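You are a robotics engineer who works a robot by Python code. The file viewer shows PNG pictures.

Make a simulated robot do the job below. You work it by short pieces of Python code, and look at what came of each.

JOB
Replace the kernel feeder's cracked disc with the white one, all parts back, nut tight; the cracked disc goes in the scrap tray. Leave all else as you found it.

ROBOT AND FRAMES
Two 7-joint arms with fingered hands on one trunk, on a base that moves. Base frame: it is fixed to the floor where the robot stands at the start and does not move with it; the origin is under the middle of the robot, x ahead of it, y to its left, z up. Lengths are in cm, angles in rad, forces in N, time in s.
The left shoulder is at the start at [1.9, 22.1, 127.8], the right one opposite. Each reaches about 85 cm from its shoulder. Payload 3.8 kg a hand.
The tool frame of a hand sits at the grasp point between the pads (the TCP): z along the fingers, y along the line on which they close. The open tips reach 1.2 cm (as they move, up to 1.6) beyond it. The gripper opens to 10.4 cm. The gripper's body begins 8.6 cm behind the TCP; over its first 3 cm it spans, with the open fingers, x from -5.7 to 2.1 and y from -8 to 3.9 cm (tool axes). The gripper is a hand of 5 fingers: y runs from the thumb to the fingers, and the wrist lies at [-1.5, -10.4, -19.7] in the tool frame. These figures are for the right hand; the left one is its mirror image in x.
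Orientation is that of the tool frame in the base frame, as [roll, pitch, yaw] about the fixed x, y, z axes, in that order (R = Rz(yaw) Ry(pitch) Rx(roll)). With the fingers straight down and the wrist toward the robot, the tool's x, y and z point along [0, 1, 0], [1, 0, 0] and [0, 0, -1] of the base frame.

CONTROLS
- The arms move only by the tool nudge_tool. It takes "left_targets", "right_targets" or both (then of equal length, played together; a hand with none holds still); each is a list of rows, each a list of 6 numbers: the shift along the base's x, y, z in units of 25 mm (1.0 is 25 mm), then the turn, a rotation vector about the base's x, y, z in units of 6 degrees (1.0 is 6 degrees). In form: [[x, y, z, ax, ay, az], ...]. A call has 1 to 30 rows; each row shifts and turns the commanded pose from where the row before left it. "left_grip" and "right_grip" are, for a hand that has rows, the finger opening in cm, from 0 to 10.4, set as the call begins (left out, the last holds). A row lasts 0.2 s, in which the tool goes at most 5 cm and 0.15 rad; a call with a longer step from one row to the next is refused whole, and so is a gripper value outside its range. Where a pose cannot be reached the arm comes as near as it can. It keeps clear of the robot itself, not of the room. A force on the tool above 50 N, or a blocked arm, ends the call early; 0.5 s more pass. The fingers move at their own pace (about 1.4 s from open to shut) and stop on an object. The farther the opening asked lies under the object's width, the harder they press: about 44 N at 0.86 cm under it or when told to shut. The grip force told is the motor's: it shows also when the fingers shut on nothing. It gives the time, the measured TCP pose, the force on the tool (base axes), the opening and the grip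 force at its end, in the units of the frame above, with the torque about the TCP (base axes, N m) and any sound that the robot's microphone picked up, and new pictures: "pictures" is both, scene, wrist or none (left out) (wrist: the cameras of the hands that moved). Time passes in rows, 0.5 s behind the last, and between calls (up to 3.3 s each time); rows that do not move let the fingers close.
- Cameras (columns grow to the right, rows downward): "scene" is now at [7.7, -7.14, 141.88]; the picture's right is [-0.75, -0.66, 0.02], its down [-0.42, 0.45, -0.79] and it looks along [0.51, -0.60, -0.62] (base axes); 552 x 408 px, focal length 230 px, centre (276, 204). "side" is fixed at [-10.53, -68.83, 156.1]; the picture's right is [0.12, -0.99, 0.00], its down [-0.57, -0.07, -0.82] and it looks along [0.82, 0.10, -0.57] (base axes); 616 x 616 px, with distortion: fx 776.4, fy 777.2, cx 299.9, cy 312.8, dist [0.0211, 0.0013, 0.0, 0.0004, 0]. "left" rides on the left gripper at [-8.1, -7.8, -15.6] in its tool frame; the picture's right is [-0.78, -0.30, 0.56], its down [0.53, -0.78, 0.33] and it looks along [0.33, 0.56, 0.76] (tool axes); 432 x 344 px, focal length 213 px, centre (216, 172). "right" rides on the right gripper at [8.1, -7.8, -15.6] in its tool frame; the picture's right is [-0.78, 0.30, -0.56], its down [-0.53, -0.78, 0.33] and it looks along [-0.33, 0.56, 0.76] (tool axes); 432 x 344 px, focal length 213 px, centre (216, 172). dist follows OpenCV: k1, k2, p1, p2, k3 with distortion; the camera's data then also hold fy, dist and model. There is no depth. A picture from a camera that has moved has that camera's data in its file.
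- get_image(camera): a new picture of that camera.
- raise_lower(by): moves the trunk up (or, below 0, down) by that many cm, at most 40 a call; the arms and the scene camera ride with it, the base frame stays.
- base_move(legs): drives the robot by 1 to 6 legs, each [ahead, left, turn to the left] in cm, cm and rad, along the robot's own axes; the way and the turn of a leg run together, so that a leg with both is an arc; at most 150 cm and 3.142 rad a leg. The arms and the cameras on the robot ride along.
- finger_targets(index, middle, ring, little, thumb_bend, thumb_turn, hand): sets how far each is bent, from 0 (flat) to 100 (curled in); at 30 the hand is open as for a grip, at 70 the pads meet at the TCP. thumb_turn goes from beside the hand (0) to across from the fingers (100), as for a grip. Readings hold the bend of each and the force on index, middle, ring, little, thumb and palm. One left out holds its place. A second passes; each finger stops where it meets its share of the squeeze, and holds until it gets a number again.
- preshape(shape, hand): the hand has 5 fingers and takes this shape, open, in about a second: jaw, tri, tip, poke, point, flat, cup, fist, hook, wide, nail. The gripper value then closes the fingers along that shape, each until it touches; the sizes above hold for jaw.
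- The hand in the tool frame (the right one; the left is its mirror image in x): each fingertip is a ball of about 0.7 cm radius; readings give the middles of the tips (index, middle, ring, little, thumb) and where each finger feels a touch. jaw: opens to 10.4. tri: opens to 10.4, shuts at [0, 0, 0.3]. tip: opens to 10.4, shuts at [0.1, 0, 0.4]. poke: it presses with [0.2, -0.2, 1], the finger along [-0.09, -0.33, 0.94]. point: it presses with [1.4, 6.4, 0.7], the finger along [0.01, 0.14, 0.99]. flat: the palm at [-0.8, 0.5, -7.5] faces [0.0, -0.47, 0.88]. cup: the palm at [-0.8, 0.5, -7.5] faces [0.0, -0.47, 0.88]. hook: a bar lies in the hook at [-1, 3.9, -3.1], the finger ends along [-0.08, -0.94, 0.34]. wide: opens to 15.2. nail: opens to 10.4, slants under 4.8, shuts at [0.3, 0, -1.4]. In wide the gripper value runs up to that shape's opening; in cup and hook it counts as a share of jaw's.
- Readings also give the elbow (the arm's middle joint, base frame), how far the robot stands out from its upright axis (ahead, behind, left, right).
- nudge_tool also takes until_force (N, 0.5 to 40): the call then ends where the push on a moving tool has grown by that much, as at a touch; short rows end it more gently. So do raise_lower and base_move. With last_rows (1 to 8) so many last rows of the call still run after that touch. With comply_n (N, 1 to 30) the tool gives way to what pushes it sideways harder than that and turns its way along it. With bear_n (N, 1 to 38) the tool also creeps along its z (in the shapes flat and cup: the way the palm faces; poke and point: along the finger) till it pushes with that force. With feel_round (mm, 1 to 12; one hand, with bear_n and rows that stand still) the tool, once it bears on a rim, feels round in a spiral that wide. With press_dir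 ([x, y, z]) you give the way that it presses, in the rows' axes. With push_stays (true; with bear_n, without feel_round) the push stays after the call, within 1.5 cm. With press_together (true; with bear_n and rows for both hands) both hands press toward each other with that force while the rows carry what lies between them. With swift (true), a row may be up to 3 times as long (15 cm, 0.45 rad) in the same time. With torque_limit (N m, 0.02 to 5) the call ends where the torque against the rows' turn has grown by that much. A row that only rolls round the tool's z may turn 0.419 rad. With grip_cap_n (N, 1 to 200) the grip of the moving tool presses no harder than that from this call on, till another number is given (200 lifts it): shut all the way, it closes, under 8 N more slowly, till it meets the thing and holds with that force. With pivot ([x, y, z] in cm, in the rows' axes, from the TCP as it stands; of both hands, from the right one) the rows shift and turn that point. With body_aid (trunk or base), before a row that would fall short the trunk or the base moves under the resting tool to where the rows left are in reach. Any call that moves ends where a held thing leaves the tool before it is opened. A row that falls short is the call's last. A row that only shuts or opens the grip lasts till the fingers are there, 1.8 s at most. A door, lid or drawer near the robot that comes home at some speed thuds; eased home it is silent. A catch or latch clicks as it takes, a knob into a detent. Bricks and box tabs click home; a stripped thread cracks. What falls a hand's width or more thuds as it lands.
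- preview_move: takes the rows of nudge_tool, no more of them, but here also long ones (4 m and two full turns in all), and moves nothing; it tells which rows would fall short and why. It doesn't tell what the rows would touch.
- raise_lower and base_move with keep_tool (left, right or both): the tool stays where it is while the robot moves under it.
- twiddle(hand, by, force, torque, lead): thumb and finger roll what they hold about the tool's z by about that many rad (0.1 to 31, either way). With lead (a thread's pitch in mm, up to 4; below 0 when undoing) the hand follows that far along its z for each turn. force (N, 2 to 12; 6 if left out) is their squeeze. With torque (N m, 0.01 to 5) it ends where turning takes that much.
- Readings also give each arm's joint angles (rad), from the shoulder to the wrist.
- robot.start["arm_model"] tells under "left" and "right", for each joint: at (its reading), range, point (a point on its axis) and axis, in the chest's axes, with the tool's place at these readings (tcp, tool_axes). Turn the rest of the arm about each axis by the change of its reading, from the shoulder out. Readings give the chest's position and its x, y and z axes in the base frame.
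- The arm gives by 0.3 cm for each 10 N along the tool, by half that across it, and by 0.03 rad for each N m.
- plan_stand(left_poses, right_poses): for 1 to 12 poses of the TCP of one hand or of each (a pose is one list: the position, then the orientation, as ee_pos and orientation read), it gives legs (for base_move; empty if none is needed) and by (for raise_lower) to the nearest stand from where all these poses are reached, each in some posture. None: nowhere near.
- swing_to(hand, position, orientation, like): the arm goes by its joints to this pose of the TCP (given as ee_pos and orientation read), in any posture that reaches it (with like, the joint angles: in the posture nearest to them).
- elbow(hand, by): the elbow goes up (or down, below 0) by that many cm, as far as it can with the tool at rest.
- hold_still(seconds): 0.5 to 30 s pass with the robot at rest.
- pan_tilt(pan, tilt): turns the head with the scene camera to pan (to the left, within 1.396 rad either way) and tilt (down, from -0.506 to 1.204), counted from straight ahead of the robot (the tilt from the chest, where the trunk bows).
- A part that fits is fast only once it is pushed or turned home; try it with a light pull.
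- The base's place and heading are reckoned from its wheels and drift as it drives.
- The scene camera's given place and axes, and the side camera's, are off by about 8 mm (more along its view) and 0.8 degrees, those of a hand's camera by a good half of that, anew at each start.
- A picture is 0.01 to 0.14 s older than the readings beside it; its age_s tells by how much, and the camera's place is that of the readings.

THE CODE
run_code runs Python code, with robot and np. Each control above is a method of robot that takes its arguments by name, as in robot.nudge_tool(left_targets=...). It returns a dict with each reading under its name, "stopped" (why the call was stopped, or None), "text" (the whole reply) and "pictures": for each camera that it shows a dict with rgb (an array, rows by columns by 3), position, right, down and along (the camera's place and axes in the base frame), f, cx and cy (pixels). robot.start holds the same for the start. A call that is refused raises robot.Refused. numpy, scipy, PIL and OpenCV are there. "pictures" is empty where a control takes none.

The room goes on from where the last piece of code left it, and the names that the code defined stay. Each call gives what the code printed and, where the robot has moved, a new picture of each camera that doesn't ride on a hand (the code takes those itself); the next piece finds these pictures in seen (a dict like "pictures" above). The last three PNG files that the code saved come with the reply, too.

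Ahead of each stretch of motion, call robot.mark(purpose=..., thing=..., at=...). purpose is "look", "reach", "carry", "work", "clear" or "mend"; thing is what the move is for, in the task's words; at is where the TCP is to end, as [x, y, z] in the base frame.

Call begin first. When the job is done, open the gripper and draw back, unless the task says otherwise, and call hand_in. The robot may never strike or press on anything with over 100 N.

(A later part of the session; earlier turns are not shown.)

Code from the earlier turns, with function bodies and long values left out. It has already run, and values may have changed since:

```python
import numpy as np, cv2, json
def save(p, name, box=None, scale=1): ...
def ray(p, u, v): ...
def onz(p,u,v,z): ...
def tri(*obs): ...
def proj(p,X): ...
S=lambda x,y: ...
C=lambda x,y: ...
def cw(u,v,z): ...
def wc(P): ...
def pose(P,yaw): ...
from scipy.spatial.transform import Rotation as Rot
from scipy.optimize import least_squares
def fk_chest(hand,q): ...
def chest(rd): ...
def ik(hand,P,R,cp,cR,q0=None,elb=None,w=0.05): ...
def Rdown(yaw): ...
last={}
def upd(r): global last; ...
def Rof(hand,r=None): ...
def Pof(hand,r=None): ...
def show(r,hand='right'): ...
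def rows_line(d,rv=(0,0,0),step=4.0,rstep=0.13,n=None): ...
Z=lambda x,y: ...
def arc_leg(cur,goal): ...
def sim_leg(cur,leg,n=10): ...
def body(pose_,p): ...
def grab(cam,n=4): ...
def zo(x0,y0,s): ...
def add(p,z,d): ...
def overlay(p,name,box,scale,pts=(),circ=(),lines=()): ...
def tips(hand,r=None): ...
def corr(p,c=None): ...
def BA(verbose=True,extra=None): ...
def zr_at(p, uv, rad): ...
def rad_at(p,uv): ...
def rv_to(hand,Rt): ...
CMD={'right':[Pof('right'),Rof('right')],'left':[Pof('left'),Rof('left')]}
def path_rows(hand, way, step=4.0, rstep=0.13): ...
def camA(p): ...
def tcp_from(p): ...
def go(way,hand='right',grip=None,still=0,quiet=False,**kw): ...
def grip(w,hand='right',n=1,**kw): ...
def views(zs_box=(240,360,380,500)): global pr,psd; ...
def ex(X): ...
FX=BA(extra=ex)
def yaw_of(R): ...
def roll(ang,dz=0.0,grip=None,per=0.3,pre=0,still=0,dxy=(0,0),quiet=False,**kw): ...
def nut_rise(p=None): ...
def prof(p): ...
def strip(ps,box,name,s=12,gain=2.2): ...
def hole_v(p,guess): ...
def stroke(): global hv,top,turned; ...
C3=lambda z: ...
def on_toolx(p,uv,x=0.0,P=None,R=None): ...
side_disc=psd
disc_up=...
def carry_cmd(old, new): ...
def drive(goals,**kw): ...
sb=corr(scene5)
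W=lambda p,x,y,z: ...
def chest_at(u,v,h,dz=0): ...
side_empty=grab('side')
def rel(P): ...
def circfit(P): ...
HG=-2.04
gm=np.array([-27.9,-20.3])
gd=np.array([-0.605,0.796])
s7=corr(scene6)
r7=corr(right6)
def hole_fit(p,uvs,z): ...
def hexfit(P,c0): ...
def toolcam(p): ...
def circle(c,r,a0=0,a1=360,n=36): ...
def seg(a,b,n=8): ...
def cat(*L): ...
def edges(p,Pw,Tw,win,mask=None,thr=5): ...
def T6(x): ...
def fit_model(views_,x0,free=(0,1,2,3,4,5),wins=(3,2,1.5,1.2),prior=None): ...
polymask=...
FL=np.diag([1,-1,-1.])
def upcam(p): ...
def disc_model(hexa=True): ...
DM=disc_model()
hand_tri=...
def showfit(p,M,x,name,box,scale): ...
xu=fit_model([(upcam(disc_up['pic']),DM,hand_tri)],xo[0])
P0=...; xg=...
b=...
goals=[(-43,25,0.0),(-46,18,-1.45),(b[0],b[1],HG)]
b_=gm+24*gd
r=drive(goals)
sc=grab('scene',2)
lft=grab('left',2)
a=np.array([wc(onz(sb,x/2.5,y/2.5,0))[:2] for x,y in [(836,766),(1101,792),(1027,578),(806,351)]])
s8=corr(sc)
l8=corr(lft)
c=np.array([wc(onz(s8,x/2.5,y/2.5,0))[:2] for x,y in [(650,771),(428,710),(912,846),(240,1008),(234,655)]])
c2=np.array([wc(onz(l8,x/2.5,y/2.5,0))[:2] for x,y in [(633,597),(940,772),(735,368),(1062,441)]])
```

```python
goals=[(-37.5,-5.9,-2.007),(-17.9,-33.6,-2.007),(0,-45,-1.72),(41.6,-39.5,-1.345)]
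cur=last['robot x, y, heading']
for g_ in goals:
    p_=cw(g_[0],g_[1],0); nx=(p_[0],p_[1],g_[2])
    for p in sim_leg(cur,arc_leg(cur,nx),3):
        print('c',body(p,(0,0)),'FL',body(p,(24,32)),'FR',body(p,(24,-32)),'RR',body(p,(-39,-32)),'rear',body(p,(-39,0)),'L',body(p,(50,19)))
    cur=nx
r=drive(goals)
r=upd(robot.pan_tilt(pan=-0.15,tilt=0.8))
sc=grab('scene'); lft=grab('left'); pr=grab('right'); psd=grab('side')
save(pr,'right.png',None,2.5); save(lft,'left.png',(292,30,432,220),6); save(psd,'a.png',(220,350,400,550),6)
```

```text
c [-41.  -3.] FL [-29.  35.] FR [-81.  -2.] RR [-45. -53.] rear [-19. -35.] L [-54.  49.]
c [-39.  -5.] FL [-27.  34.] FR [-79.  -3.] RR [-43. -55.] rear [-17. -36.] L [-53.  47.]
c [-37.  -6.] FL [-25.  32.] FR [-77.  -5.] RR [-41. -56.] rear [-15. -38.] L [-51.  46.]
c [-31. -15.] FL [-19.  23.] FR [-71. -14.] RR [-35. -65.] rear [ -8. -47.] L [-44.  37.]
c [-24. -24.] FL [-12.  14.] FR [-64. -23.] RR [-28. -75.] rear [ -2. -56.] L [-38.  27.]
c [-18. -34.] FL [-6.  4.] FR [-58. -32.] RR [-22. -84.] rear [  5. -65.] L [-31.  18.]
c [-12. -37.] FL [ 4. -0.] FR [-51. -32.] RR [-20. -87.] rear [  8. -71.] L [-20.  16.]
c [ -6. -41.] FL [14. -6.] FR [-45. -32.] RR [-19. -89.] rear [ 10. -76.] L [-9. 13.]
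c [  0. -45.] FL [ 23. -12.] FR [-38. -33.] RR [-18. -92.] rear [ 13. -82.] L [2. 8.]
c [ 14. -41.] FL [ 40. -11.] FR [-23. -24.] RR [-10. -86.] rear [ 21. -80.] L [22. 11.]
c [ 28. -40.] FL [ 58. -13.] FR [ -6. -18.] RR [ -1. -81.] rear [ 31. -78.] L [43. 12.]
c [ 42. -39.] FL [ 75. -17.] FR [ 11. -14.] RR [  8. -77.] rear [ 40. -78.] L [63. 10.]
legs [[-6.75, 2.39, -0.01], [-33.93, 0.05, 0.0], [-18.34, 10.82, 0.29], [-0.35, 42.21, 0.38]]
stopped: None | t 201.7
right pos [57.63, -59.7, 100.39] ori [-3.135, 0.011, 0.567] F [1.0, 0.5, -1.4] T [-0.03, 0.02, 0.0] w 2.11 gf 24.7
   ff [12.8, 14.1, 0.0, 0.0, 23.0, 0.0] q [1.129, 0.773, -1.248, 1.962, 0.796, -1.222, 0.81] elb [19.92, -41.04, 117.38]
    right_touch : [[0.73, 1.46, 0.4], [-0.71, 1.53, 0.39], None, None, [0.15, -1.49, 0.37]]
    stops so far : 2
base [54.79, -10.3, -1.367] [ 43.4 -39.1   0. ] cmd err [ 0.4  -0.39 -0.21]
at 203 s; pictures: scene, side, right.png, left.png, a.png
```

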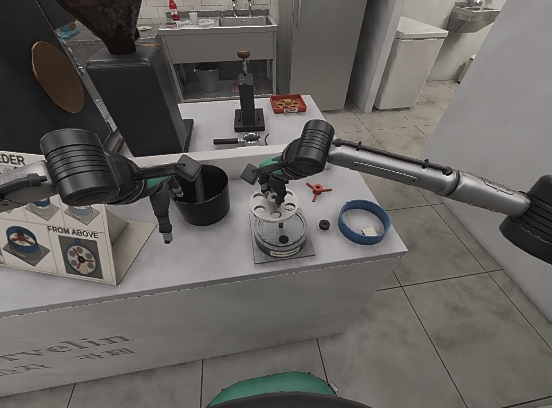

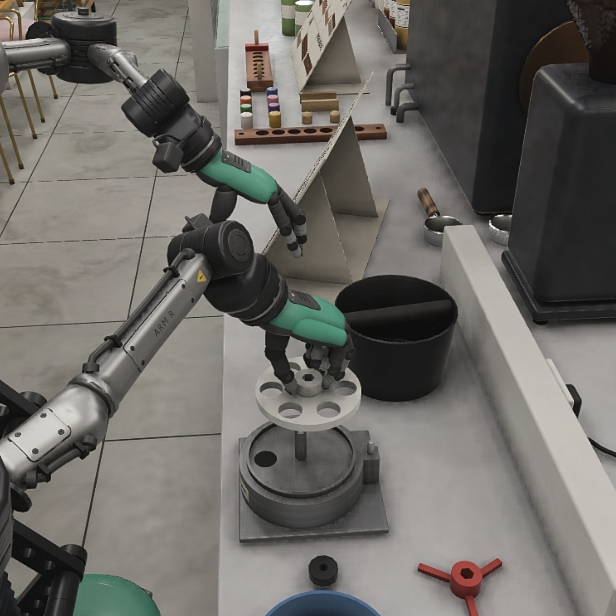

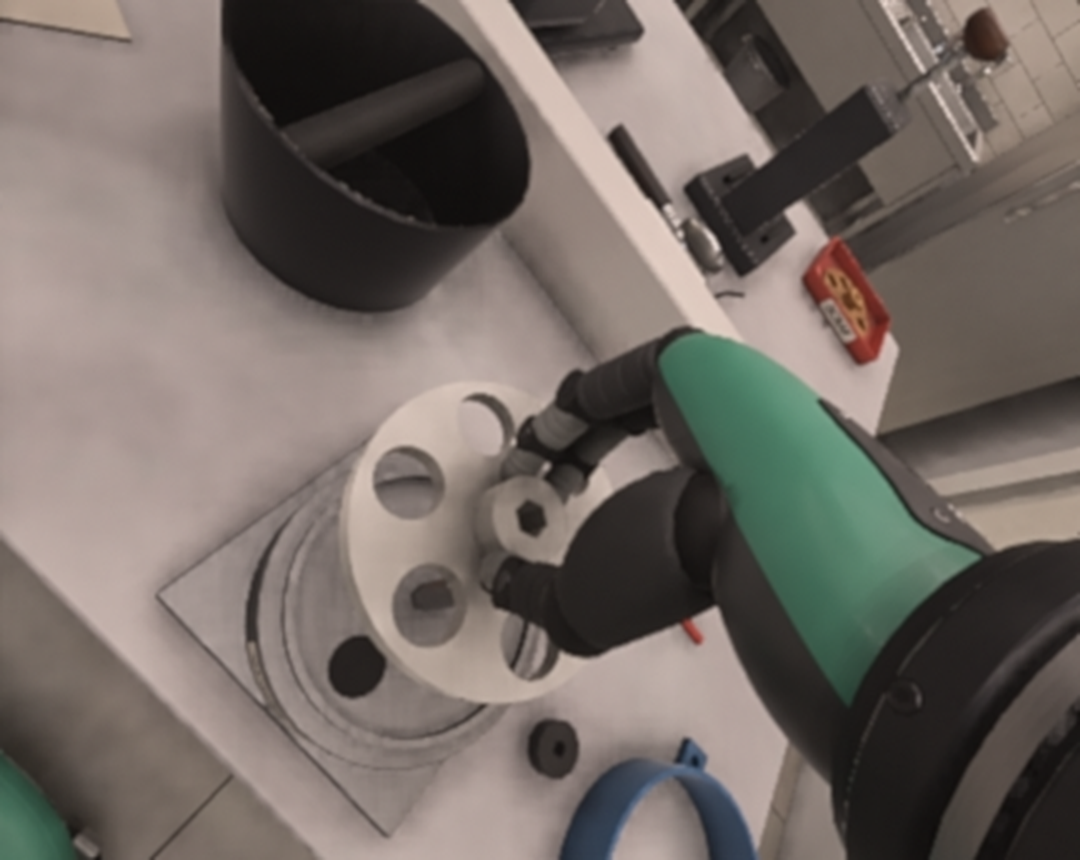

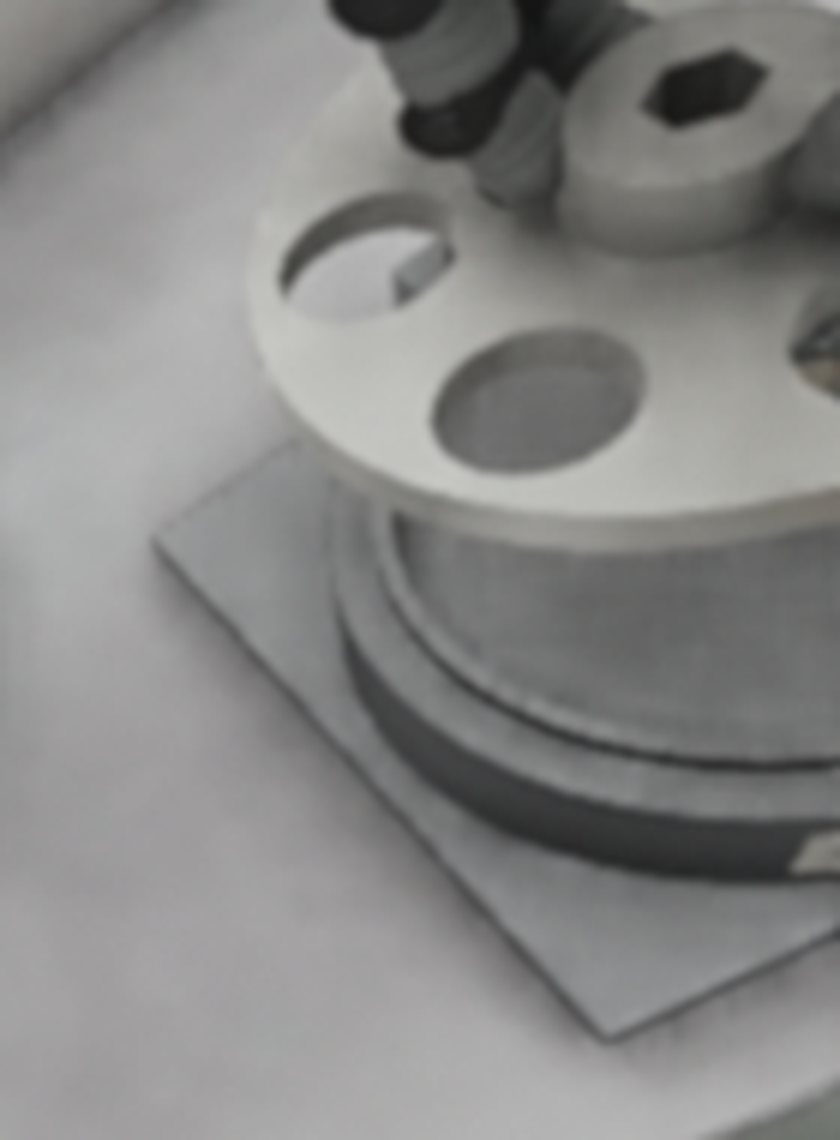

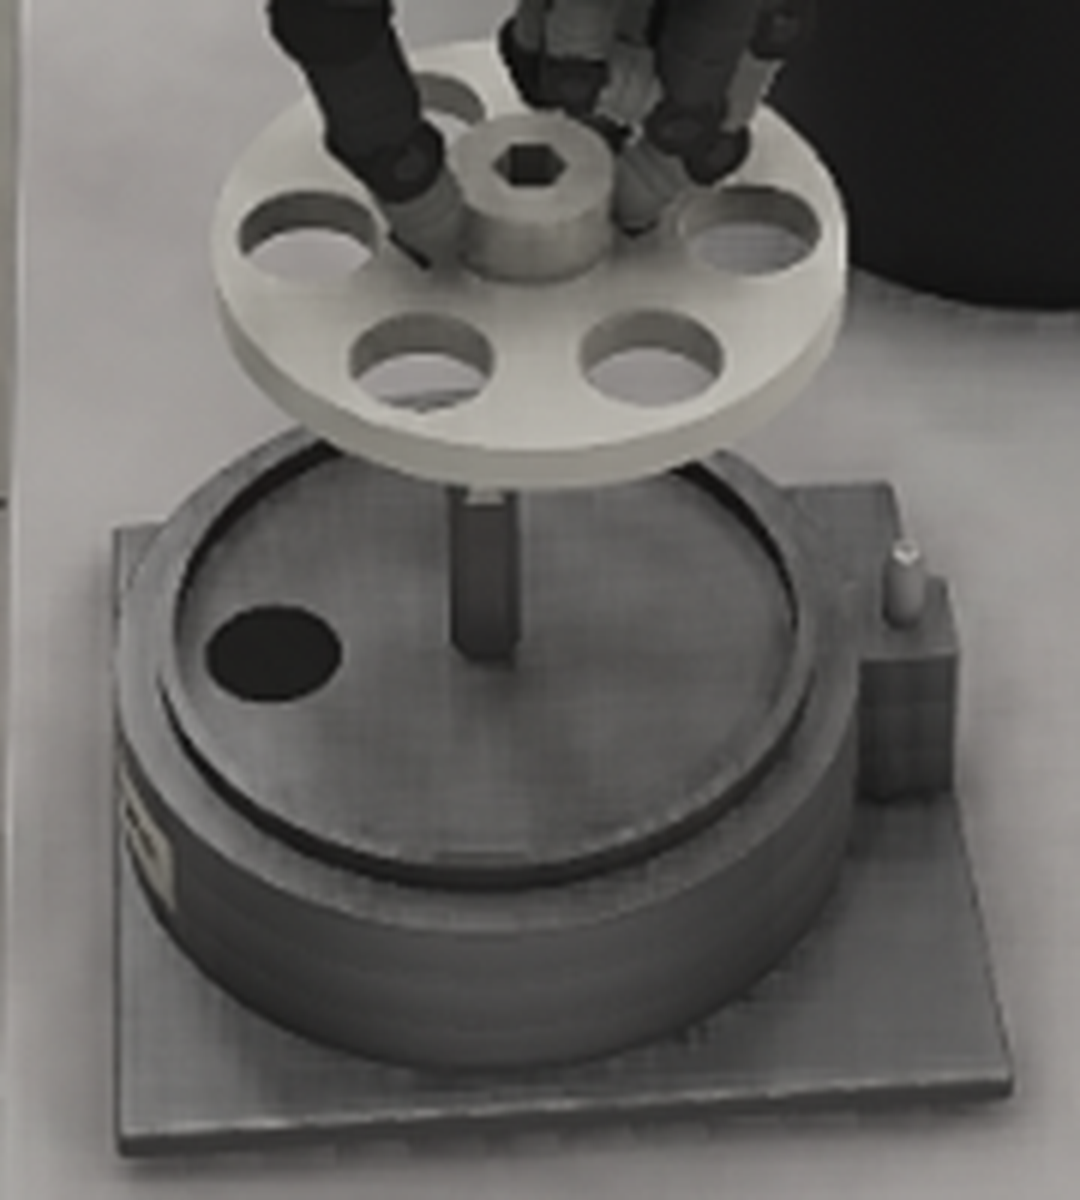

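```python
pr_new=pr; psd_new=psd; lft_new=lft
AX=np.array([55.55,-60.30,0])
se=corr(side_empty)
# feeder model in the first stand's frame, relative to the axis
def circ_fit_side(p,z,c,r,a0=0,a1=360):
    x=np.array([*c,r],float)
    for w in (2,1.5,1):
        M=circle([x[0],x[1],z],x[2],a0,a1,60); e,n,ok=edges(p,M[0],M[1],w,thr=3)
        s=least_squares(lambda y:((proj(p,circle([y[0],y[1],z],y[2],a0,a1,60)[0])-e)*n).sum(1)[ok],x,loss='cauchy',f_scale=0.3); x=s.x
    return x
z0=onz(se,220+484/6,350+650/6,90.2); print('shaft foot',z0)
out=circ_fit_side(se,90.2,onz(se,220+273/6,350+653/6,90.2)[:2],1.3); print('outlet',out,out[:2]-AX[:2])
cs={k:FX[k]-AX for k in ('pNL','pNR','pFL','pFR')}
FM=cat(seg(cs['pNL'],cs['pNR'],24),seg(cs['pNL'],cs['pFL'],24),seg(cs['pNR'],cs['pFR'],24),circle([*(out[:2]-AX[:2]),90.2],out[2],n=24))
FM=(FM[0]-[0,0,90.2],FM[1])
def rel_init(P,R,Pw,yaw=0):
    Ru=R@FL; t=Ru.T@(np.array(Pw)-P); Rr=Ru.T@Rot.from_rotvec([0,0,yaw]).as_matrix()
    y=np.arctan2(Rr[1,0],Rr[0,0]); tl=Rot.from_matrix(Rr@Rot.from_rotvec([0,0,-y]).as_matrix()).as_rotvec()
    return np.r_[t,tl[:2],y]
def diskmask(p,x,rad=6.35):
    R,t=T6(x); a=circle([0,0,0],rad,n=30)[0]; b=circle([0,0,-0.8],rad,n=30)[0]
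    hull=cv2.convexHull(np.float32(proj(p,np.r_[a,b]@R.T+t)))[:,0]
    m=polymask(hull.tolist()); return lambda uv: m(uv)|hand_tri(uv)
def fit_feeder(pic,xd,x0,mask=None,wins=(4,2.5,1.5,1.2)):
    p=upcam(pic); return fit_model([(p,FM,mask or diskmask(p,xd))],x0,free=(0,1,2,5),wins=wins)
P,R=tcp_from(disc_up['pic']); xi=rel_init(P,R,AX+[0,0,90.2]); print('init',xi.round(3))
fo=fit_feeder(disc_up['pic'],xu[0],xi); print('feeder old',fo[0].round(3),fo[1:])
xn=fit_model([(upcam(pr),DM,hand_tri)],xg[0]); print('white in hand',xn[0].round(3),xn[1:3],'old',xu[0].round(3))
# start from two plate corners
P,R=tcp_from(pr); a=onz(corr(pr),158/2.5,596/2.5,86.0); b=onz(corr(pr),387/2.5,834/2.5,86.0)
dy=np.arctan2(*(a-b)[1::-1])-np.arctan2(*(cs['pNL']-cs['pNR'])[1::-1]); Rz=Rot.from_rotvec([0,0,dy]).as_matrix()
ax2=(a+b)/2-Rz@((cs['pNL']+cs['pNR'])/2); print('axis now ~',ax2,dy)
xi=rel_init(P,R,ax2*[1,1,0]+[0,0,90.2],dy); fn=fit_feeder(pr,xn[0],xi); print('feeder new',fn[0].round(3),fn[1:])
showfit(upcam(disc_up['pic']),FM,fo[0],'a.png',(40,130,260,344),5); showfit(upcam(pr),FM,fn[0],'b.png',(40,130,260,344),5)
smask=lambda c:polymask([(c[0]-45,c[1]-45),(c[0]+50,c[1]-45),(c[0]+50,c[1]-4),(c[0]+28,c[1]+2),(c[0]+12,c[1]+10),(c[0]+12,c[1]-5),(c[0]-12,c[1]-5),(c[0]-12,c[1]+15),(c[0]-26,c[1]+12),(c[0]-32,c[1]),(c[0]-45,c[1])])
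DM2=cat(DM,circle([0,0,0],6.05,110,270,40))
so=fit_model([(corr(disc_up['side']),DM2,smask((301,389)))],[55.6,-60.35,99.0,0,0,-0.35],free=(0,1,5)); print('old disc (side)',so[0].round(3),so[1:])
sn=fit_model([(corr(psd),DM2,smask((308,377)))],[57.4,-60.9,99.1,0,0,-0.36],free=(0,1,5),wins=(5,3,2,1.2)); print('white disc (side)',sn[0].round(3),sn[1:])
showfit(corr(psd),DM2,sn[0],'c.png',(240,340,380,450),7)
```

```text
shaft foot [ 55.23838806 -60.31036124  90.2       ]
outlet [ 54.64123989 -56.22800536   1.32524108] [-0.90876011  4.07199464]
init [ 1.8000e-02  4.5000e-02 -1.0084e+01 -6.0000e-03 -6.0000e-03 -5.5400e-01]
feeder old [ 1.920e-01 -7.400e-02 -9.533e+00 -6.000e-03 -6.000e-03 -5.540e-01] (np.float64(0.11933525616264716), 63, array([0.01132852, 0.01158204, 0.06703757, 0.00163932]))
white in hand [-0.014 -0.009 -1.153  0.022 -0.024 -0.926] (np.float64(0.19978335938134667), 83) old [-0.075 -0.039 -1.204  0.015 -0.019 -0.909]
axis now ~ [ 5.56622599e+01 -5.90630880e+01 -1.41995252e-02] 0.012622013259274062
feeder new [-1.1800e+00  1.4370e+00 -1.0711e+01 -6.0000e-03 -9.0000e-03 -5.5800e-01] (np.float64(0.07428058972014379), 60, array([0.01300499, 0.00923945, 0.06982758, 0.00169586]))
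old disc (side) [ 55.4  -60.46  99.     0.     0.    -0.36] (np.float64(0.20064513511041693), 139, array([0.01014092, 0.01073621, 0.00376489]))
white disc (side) [ 57.447 -61.047  99.1     0.      0.     -0.38 ] (np.float64(0.19197232773146844), 136, array([0.01005743, 0.01035723, 0.0038541 ]))
at 203 s; pictures: a.png, b.png, c.png
```

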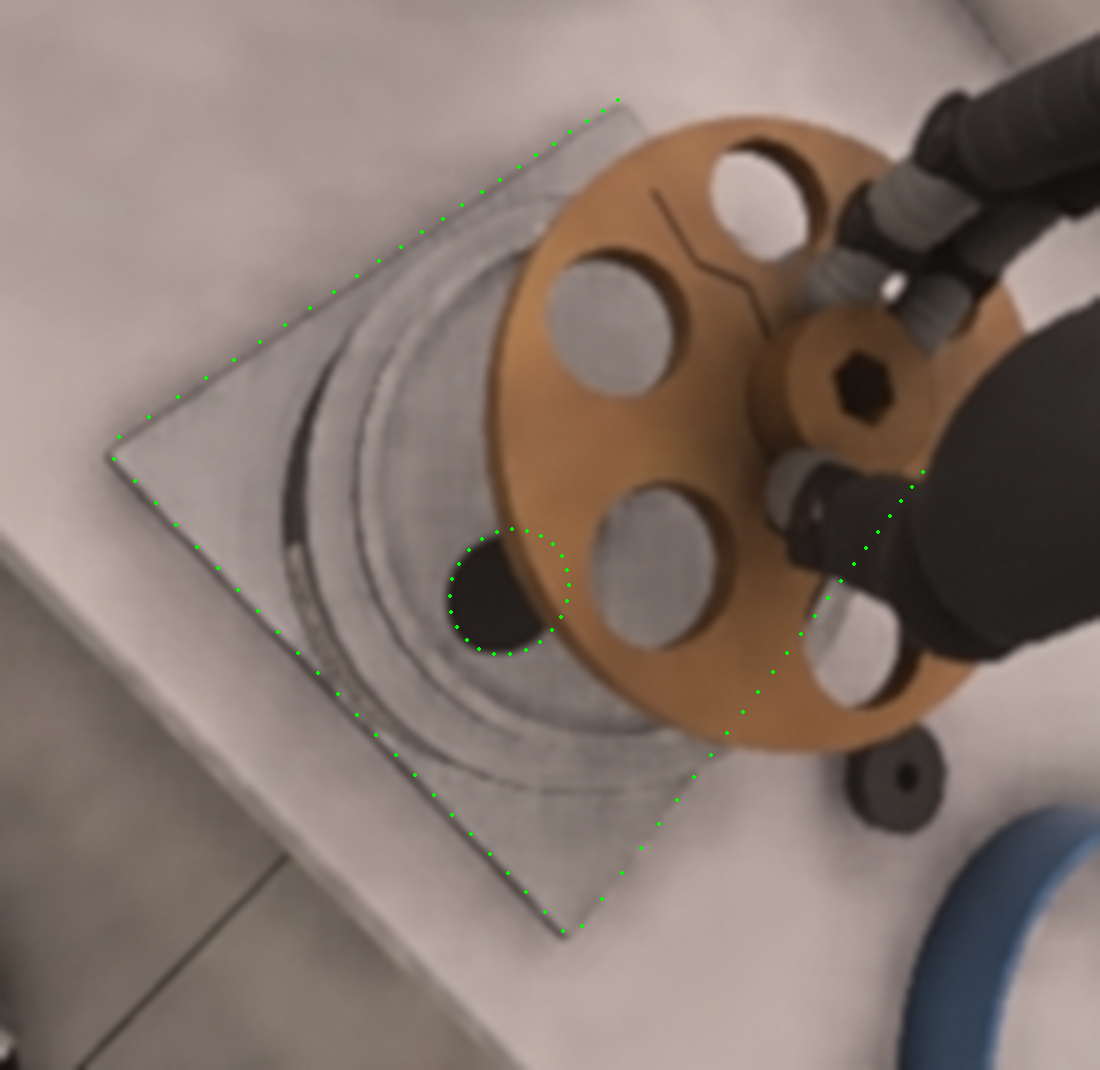

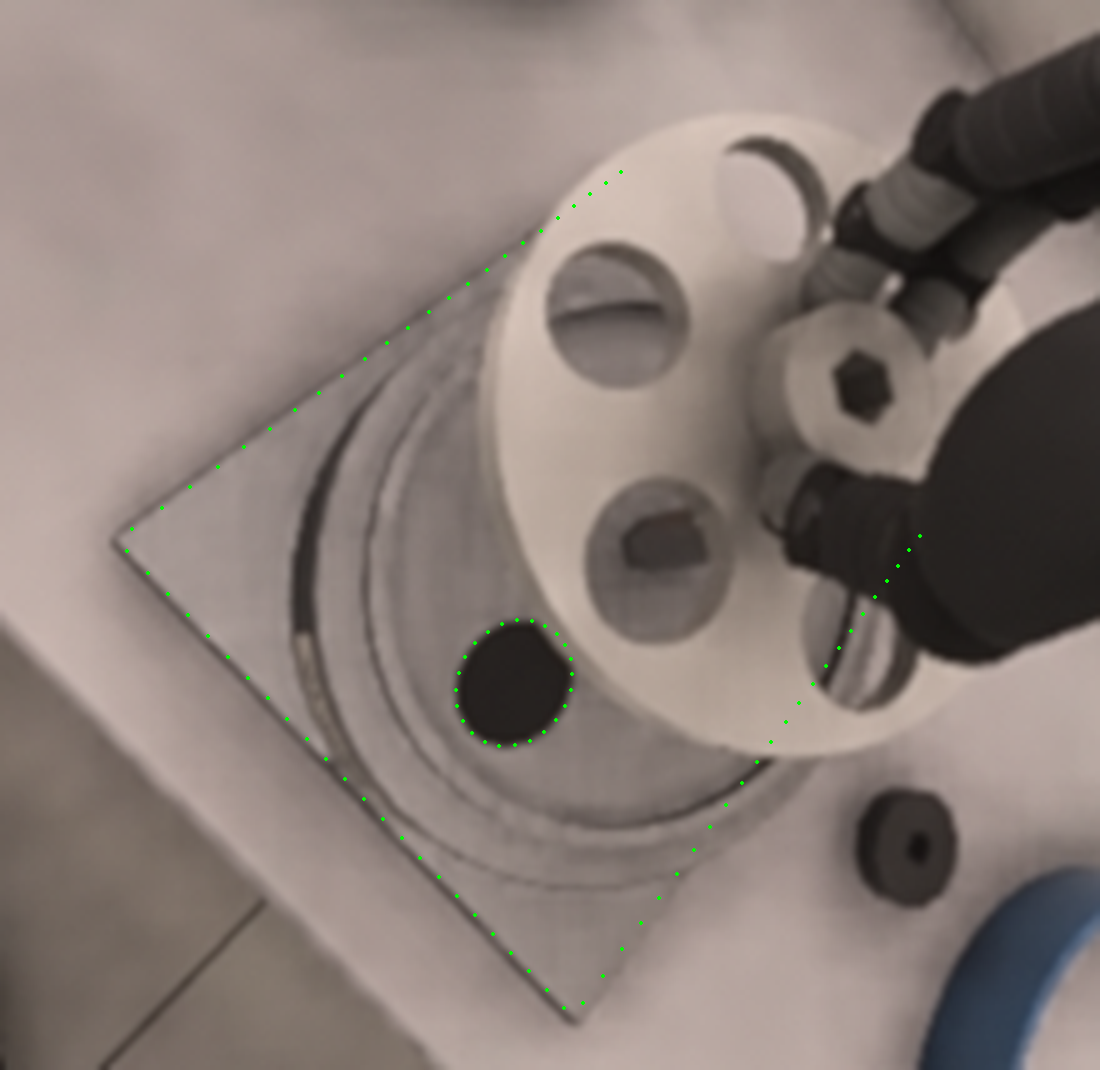

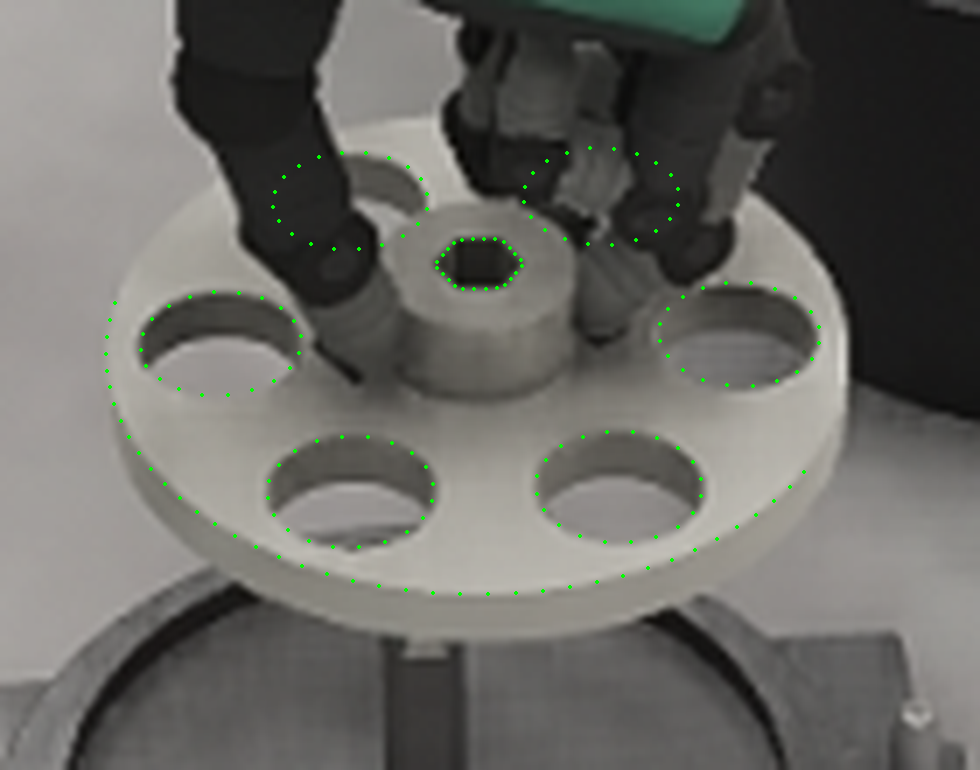

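```python
OUT=circle([*(out[:2]-AX[:2]),0],out[2],n=40)
def fit_out(pic,xd,z,yaw,x0):
    p=upcam(pic); return fit_model([(p,OUT,diskmask(p,xd))],[x0[0],x0[1],z,-0.006,-0.007,yaw],free=(0,1),wins=(4,2,1.2))[0]
o1=fit_out(disc_up['pic'],xu[0],-10.10,-0.554,(0,0)); o2=fit_out(pr_new,xn[0],-10.18,-0.556,(-1.1,1.3)); print(o1.round(3),o2.round(3))
def pt(pic,uv,z): return onz(upcam(pic),*uv,z)
zz=zo(40,130,5)
for nm,a,b,dz in (('nut',(906,777),(918,848),-3.7),('pNL',(107,456),(112,541),-4.2),('pNR',(566,936),(576,1023),-4.2)):
    print(nm,(pt(pr_new,zz(*b),-10.18+dz)-pt(disc_up['pic'],zz(*a),-10.10+dz)).round(2))
Ru=Rof('right')@FL
print('shift by outlet (base)',(Ru@(o2[:3]-o1[:3])).round(2),' in-hand diff',(Ru@(xn[0][:3]-xu[0][:3])).round(2))
# old disc on the shaft, as the side camera fits it
for nm,p,z in (('rest',side_disc,91.05),):
    s_=fit_model([(corr(p),DM,None)],[55.55,-60.3,z,0,0,-0.32],free=(0,1,5)); print(nm,s_[0].round(3),s_[1:3])
print('shaft top',onz(se,300.2,420.0,96.45))
save(side_empty,'a.png',(280,405,320,470),16)
```

```text
[ 1.28e-01 -9.60e-02 -1.01e+01 -6.00e-03 -7.00e-03 -5.54e-01] [-1.048e+00  1.461e+00 -1.018e+01 -6.000e-03 -7.000e-03 -5.560e-01]
nut [-1.15  1.62 -0.08]
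pNL [-1.17  1.52 -0.08]
pNR [-1.15  1.55 -0.08]
shift by outlet (base) [-1.83  0.68 -0.06]  in-hand diff [0.04 0.06 0.05]
rest [ 55.622 -60.294  91.05    0.      0.     -0.32 ] (np.float64(0.18065373800491252), 136)
shaft top [ 54.99201074 -60.37700669  96.45      ]
at 203 s; pictures: a.png
```

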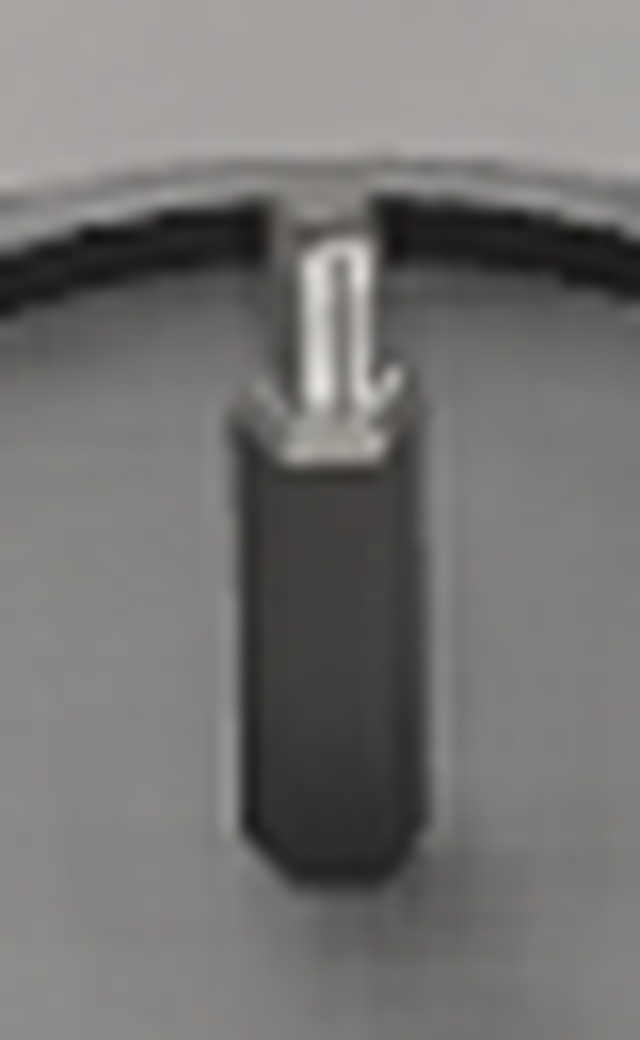

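```python
Pn=(Pof('right')+tcp_from(pr_new)[0])/2; print(Pn,CMD['right'][0],yaw_of(CMD['right'][1]))
CMD['right']=[np.array([57.58,-59.68,100.42]),Rdown(0.563)]
tgt=CMD['right'][0]+[-1.8,0.7,0]
robot.mark(purpose='carry',thing='white disc',at=[tgt[0],tgt[1],92.3])
r=go([([tgt[0],tgt[1],99.4],Rdown(0.613),1.2),([tgt[0],tgt[1],97.3],None,0.5)],until_force=3,still=1)
pr=grab('right'); psd=grab('side')
xn=fit_model([(upcam(pr),DM,hand_tri)],xn[0]); print('in hand',xn[0].round(3))
o3=fit_out(pr,xn[0],90.2-97.3,-0.606,(0,0)); print('axis by outlet',o3.round(3))
c=proj(corr(psd),[55.55,-60.3,97.7])[0]
sn=fit_model([(corr(psd),DM2,smask(c))],[55.55,-60.3,96.12,0,0,-0.325],free=(0,1,5),wins=(4,2,1.2)); print('white disc (side)',sn[0].round(3),sn[1:3])
showfit(corr(psd),DM2,sn[0],'a.png',(230,360,390,500),7); showfit(upcam(pr),OUT,o3,'b.png',(100,130,280,310),6)
```

```text
[ 57.39989858 -59.70409239 100.33219631] [ 57.23468471 -59.31401545 100.6       ] 0.5569999999999999
stopped: None | t 205.3
right pos [55.63, -59.1, 97.21] ori [-3.136, 0.007, 0.615] F [0.4, 0.2, -1.4] T [-0.03, 0.0, 0.03] w 2.14 gf 25.2
   ff [11.9, 12.4, 0.1, 0.1, 21.9, 0.0] q [1.061, 0.843, -1.264, 1.984, 0.773, -1.122, 0.759] elb [17.68, -39.42, 116.69]
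    right_touch : [[0.66, 1.41, 0.42], [-0.74, 1.38, 0.44], None, None, [0.04, -1.42, 0.32]]
    right joints allow a turn about the tool's z of : [2.269, -3.316]
    stops so far : 2
  meas-cmd [-0.15 -0.12 -0.09] [0.001 0.009 0.002]
in hand [-0.069  0.034 -1.192  0.005 -0.032 -0.933]
axis by outlet [ 4.60e-02 -7.00e-02 -7.10e+00 -6.00e-03 -7.00e-03 -6.06e-01]
white disc (side) [ 55.427 -60.291  96.12    0.      0.     -0.337] (np.float64(0.18252879014184403), 141)
at 205 s; pictures: scene, side, a.png, b.png
```

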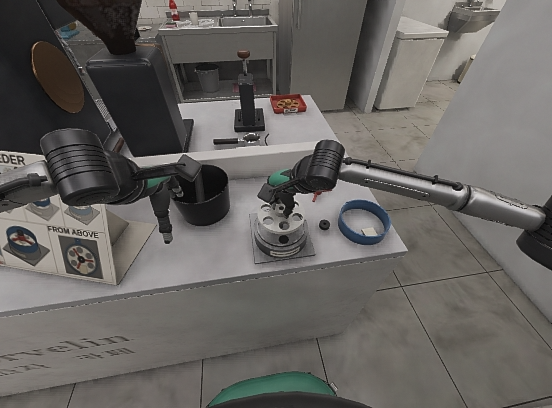

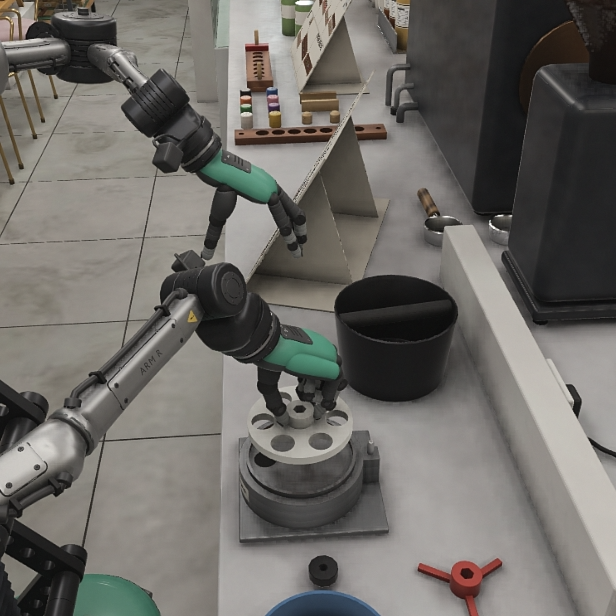

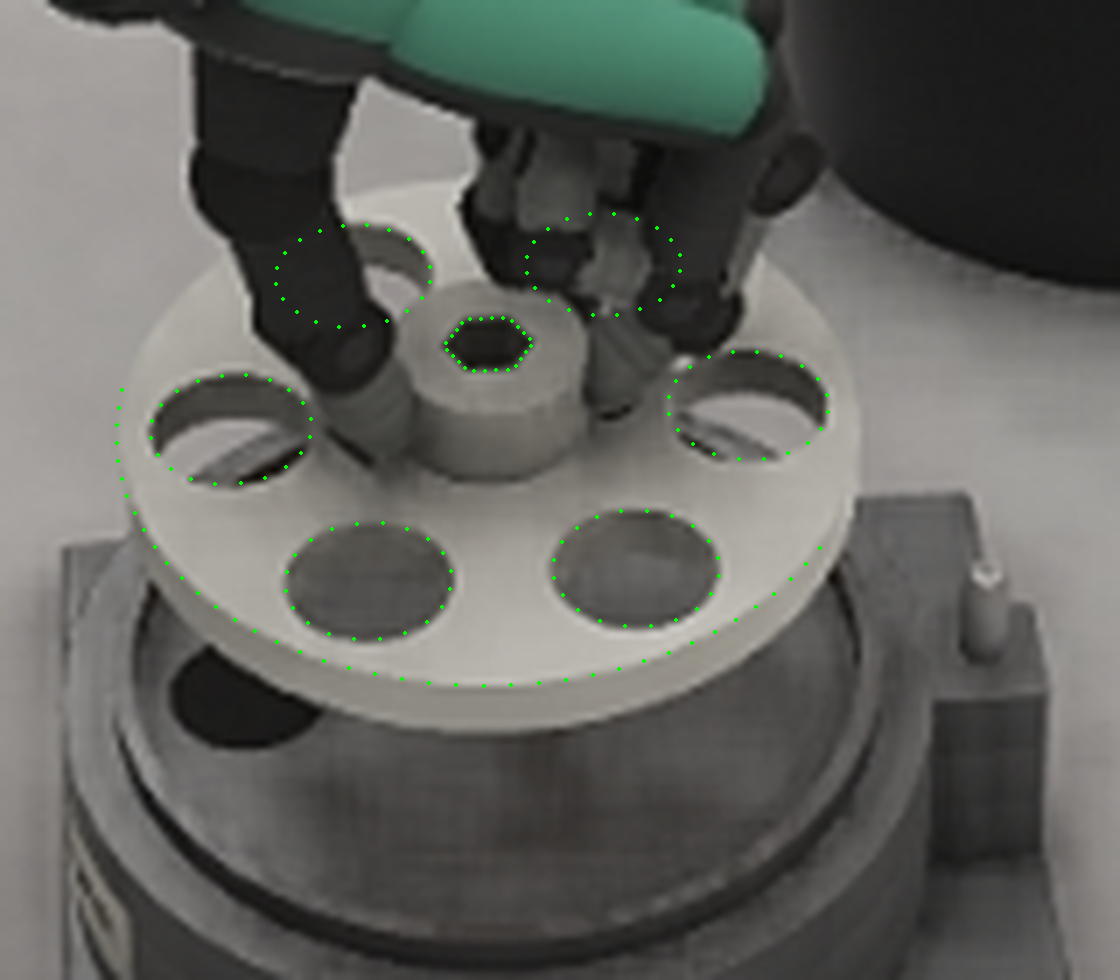

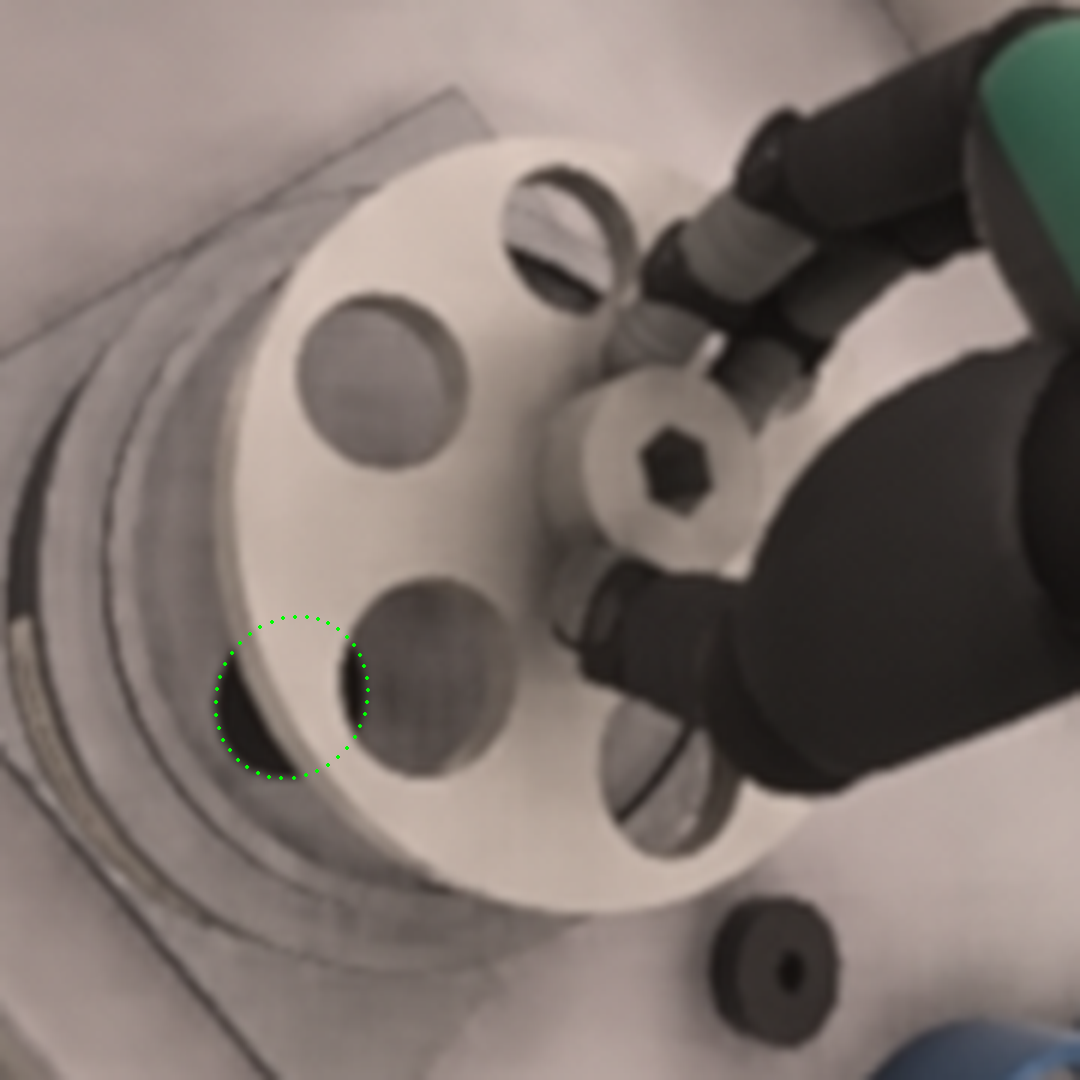

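```python
P0=CMD['right'][0]+[0.13,-0.01,0]
r=go([(P0+[0,0,-0.3],Rdown(0.623),0.4),([P0[0],P0[1],95.6],None,0.25),([P0[0],P0[1],91.6],None,0.4)],until_force=6)
pr=grab('right'); psd=grab('side')
z=Pof('right')[2]-1.17
c=proj(corr(psd),[55.55,-60.3,z+1.55])[0]
sn=fit_model([(corr(psd),DM2,smask(c))],[55.55,-60.3,z,0,0,-0.325],free=(0,1,5),wins=(4,2,1.2)); print('white disc (side)',sn[0].round(3),sn[1:3])
showfit(corr(psd),DM2,sn[0],'a.png',(230,380,390,520),7); save(pr,'b.png',(100,130,280,310),6)
```

```text
stopped: stopped in row 6 (right hand): the force on the tool changed by as much as was asked; the commanded pose now lies on the row's line, as far along as the tool got | t 207.0
right pos [55.74, -59.24, 96.53] ori [-3.134, 0.009, 0.626] F [-1.5, -0.3, -1.0] T [-0.02, 0.07, 0.0] w 2.12 gf 25.1
   ff [12.1, 12.5, 0.0, 0.1, 22.9, 0.0] q [1.049, 0.836, -1.269, 1.97, 0.764, -1.107, 0.745] elb [17.86, -39.25, 116.53]
    right_touch : [[0.75, 1.4, 0.32], [-0.71, 1.39, 0.48], None, None, [0.14, -1.66, 0.26]]
    right joints allow a turn about the tool's z of : [2.443, -3.316]
    stops so far : 2
    stopped in row 6 (right hand) : the force on the tool changed by as much as was asked; the commanded pose now lies on the row's line, as far along as the tool got
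  (cmd resynced)
white disc (side) [ 55.546 -60.317  95.36    0.      0.     -0.318] (np.float64(0.28753529209542095), 140)
at 207 s; pictures: scene, side, a.png, b.png
```

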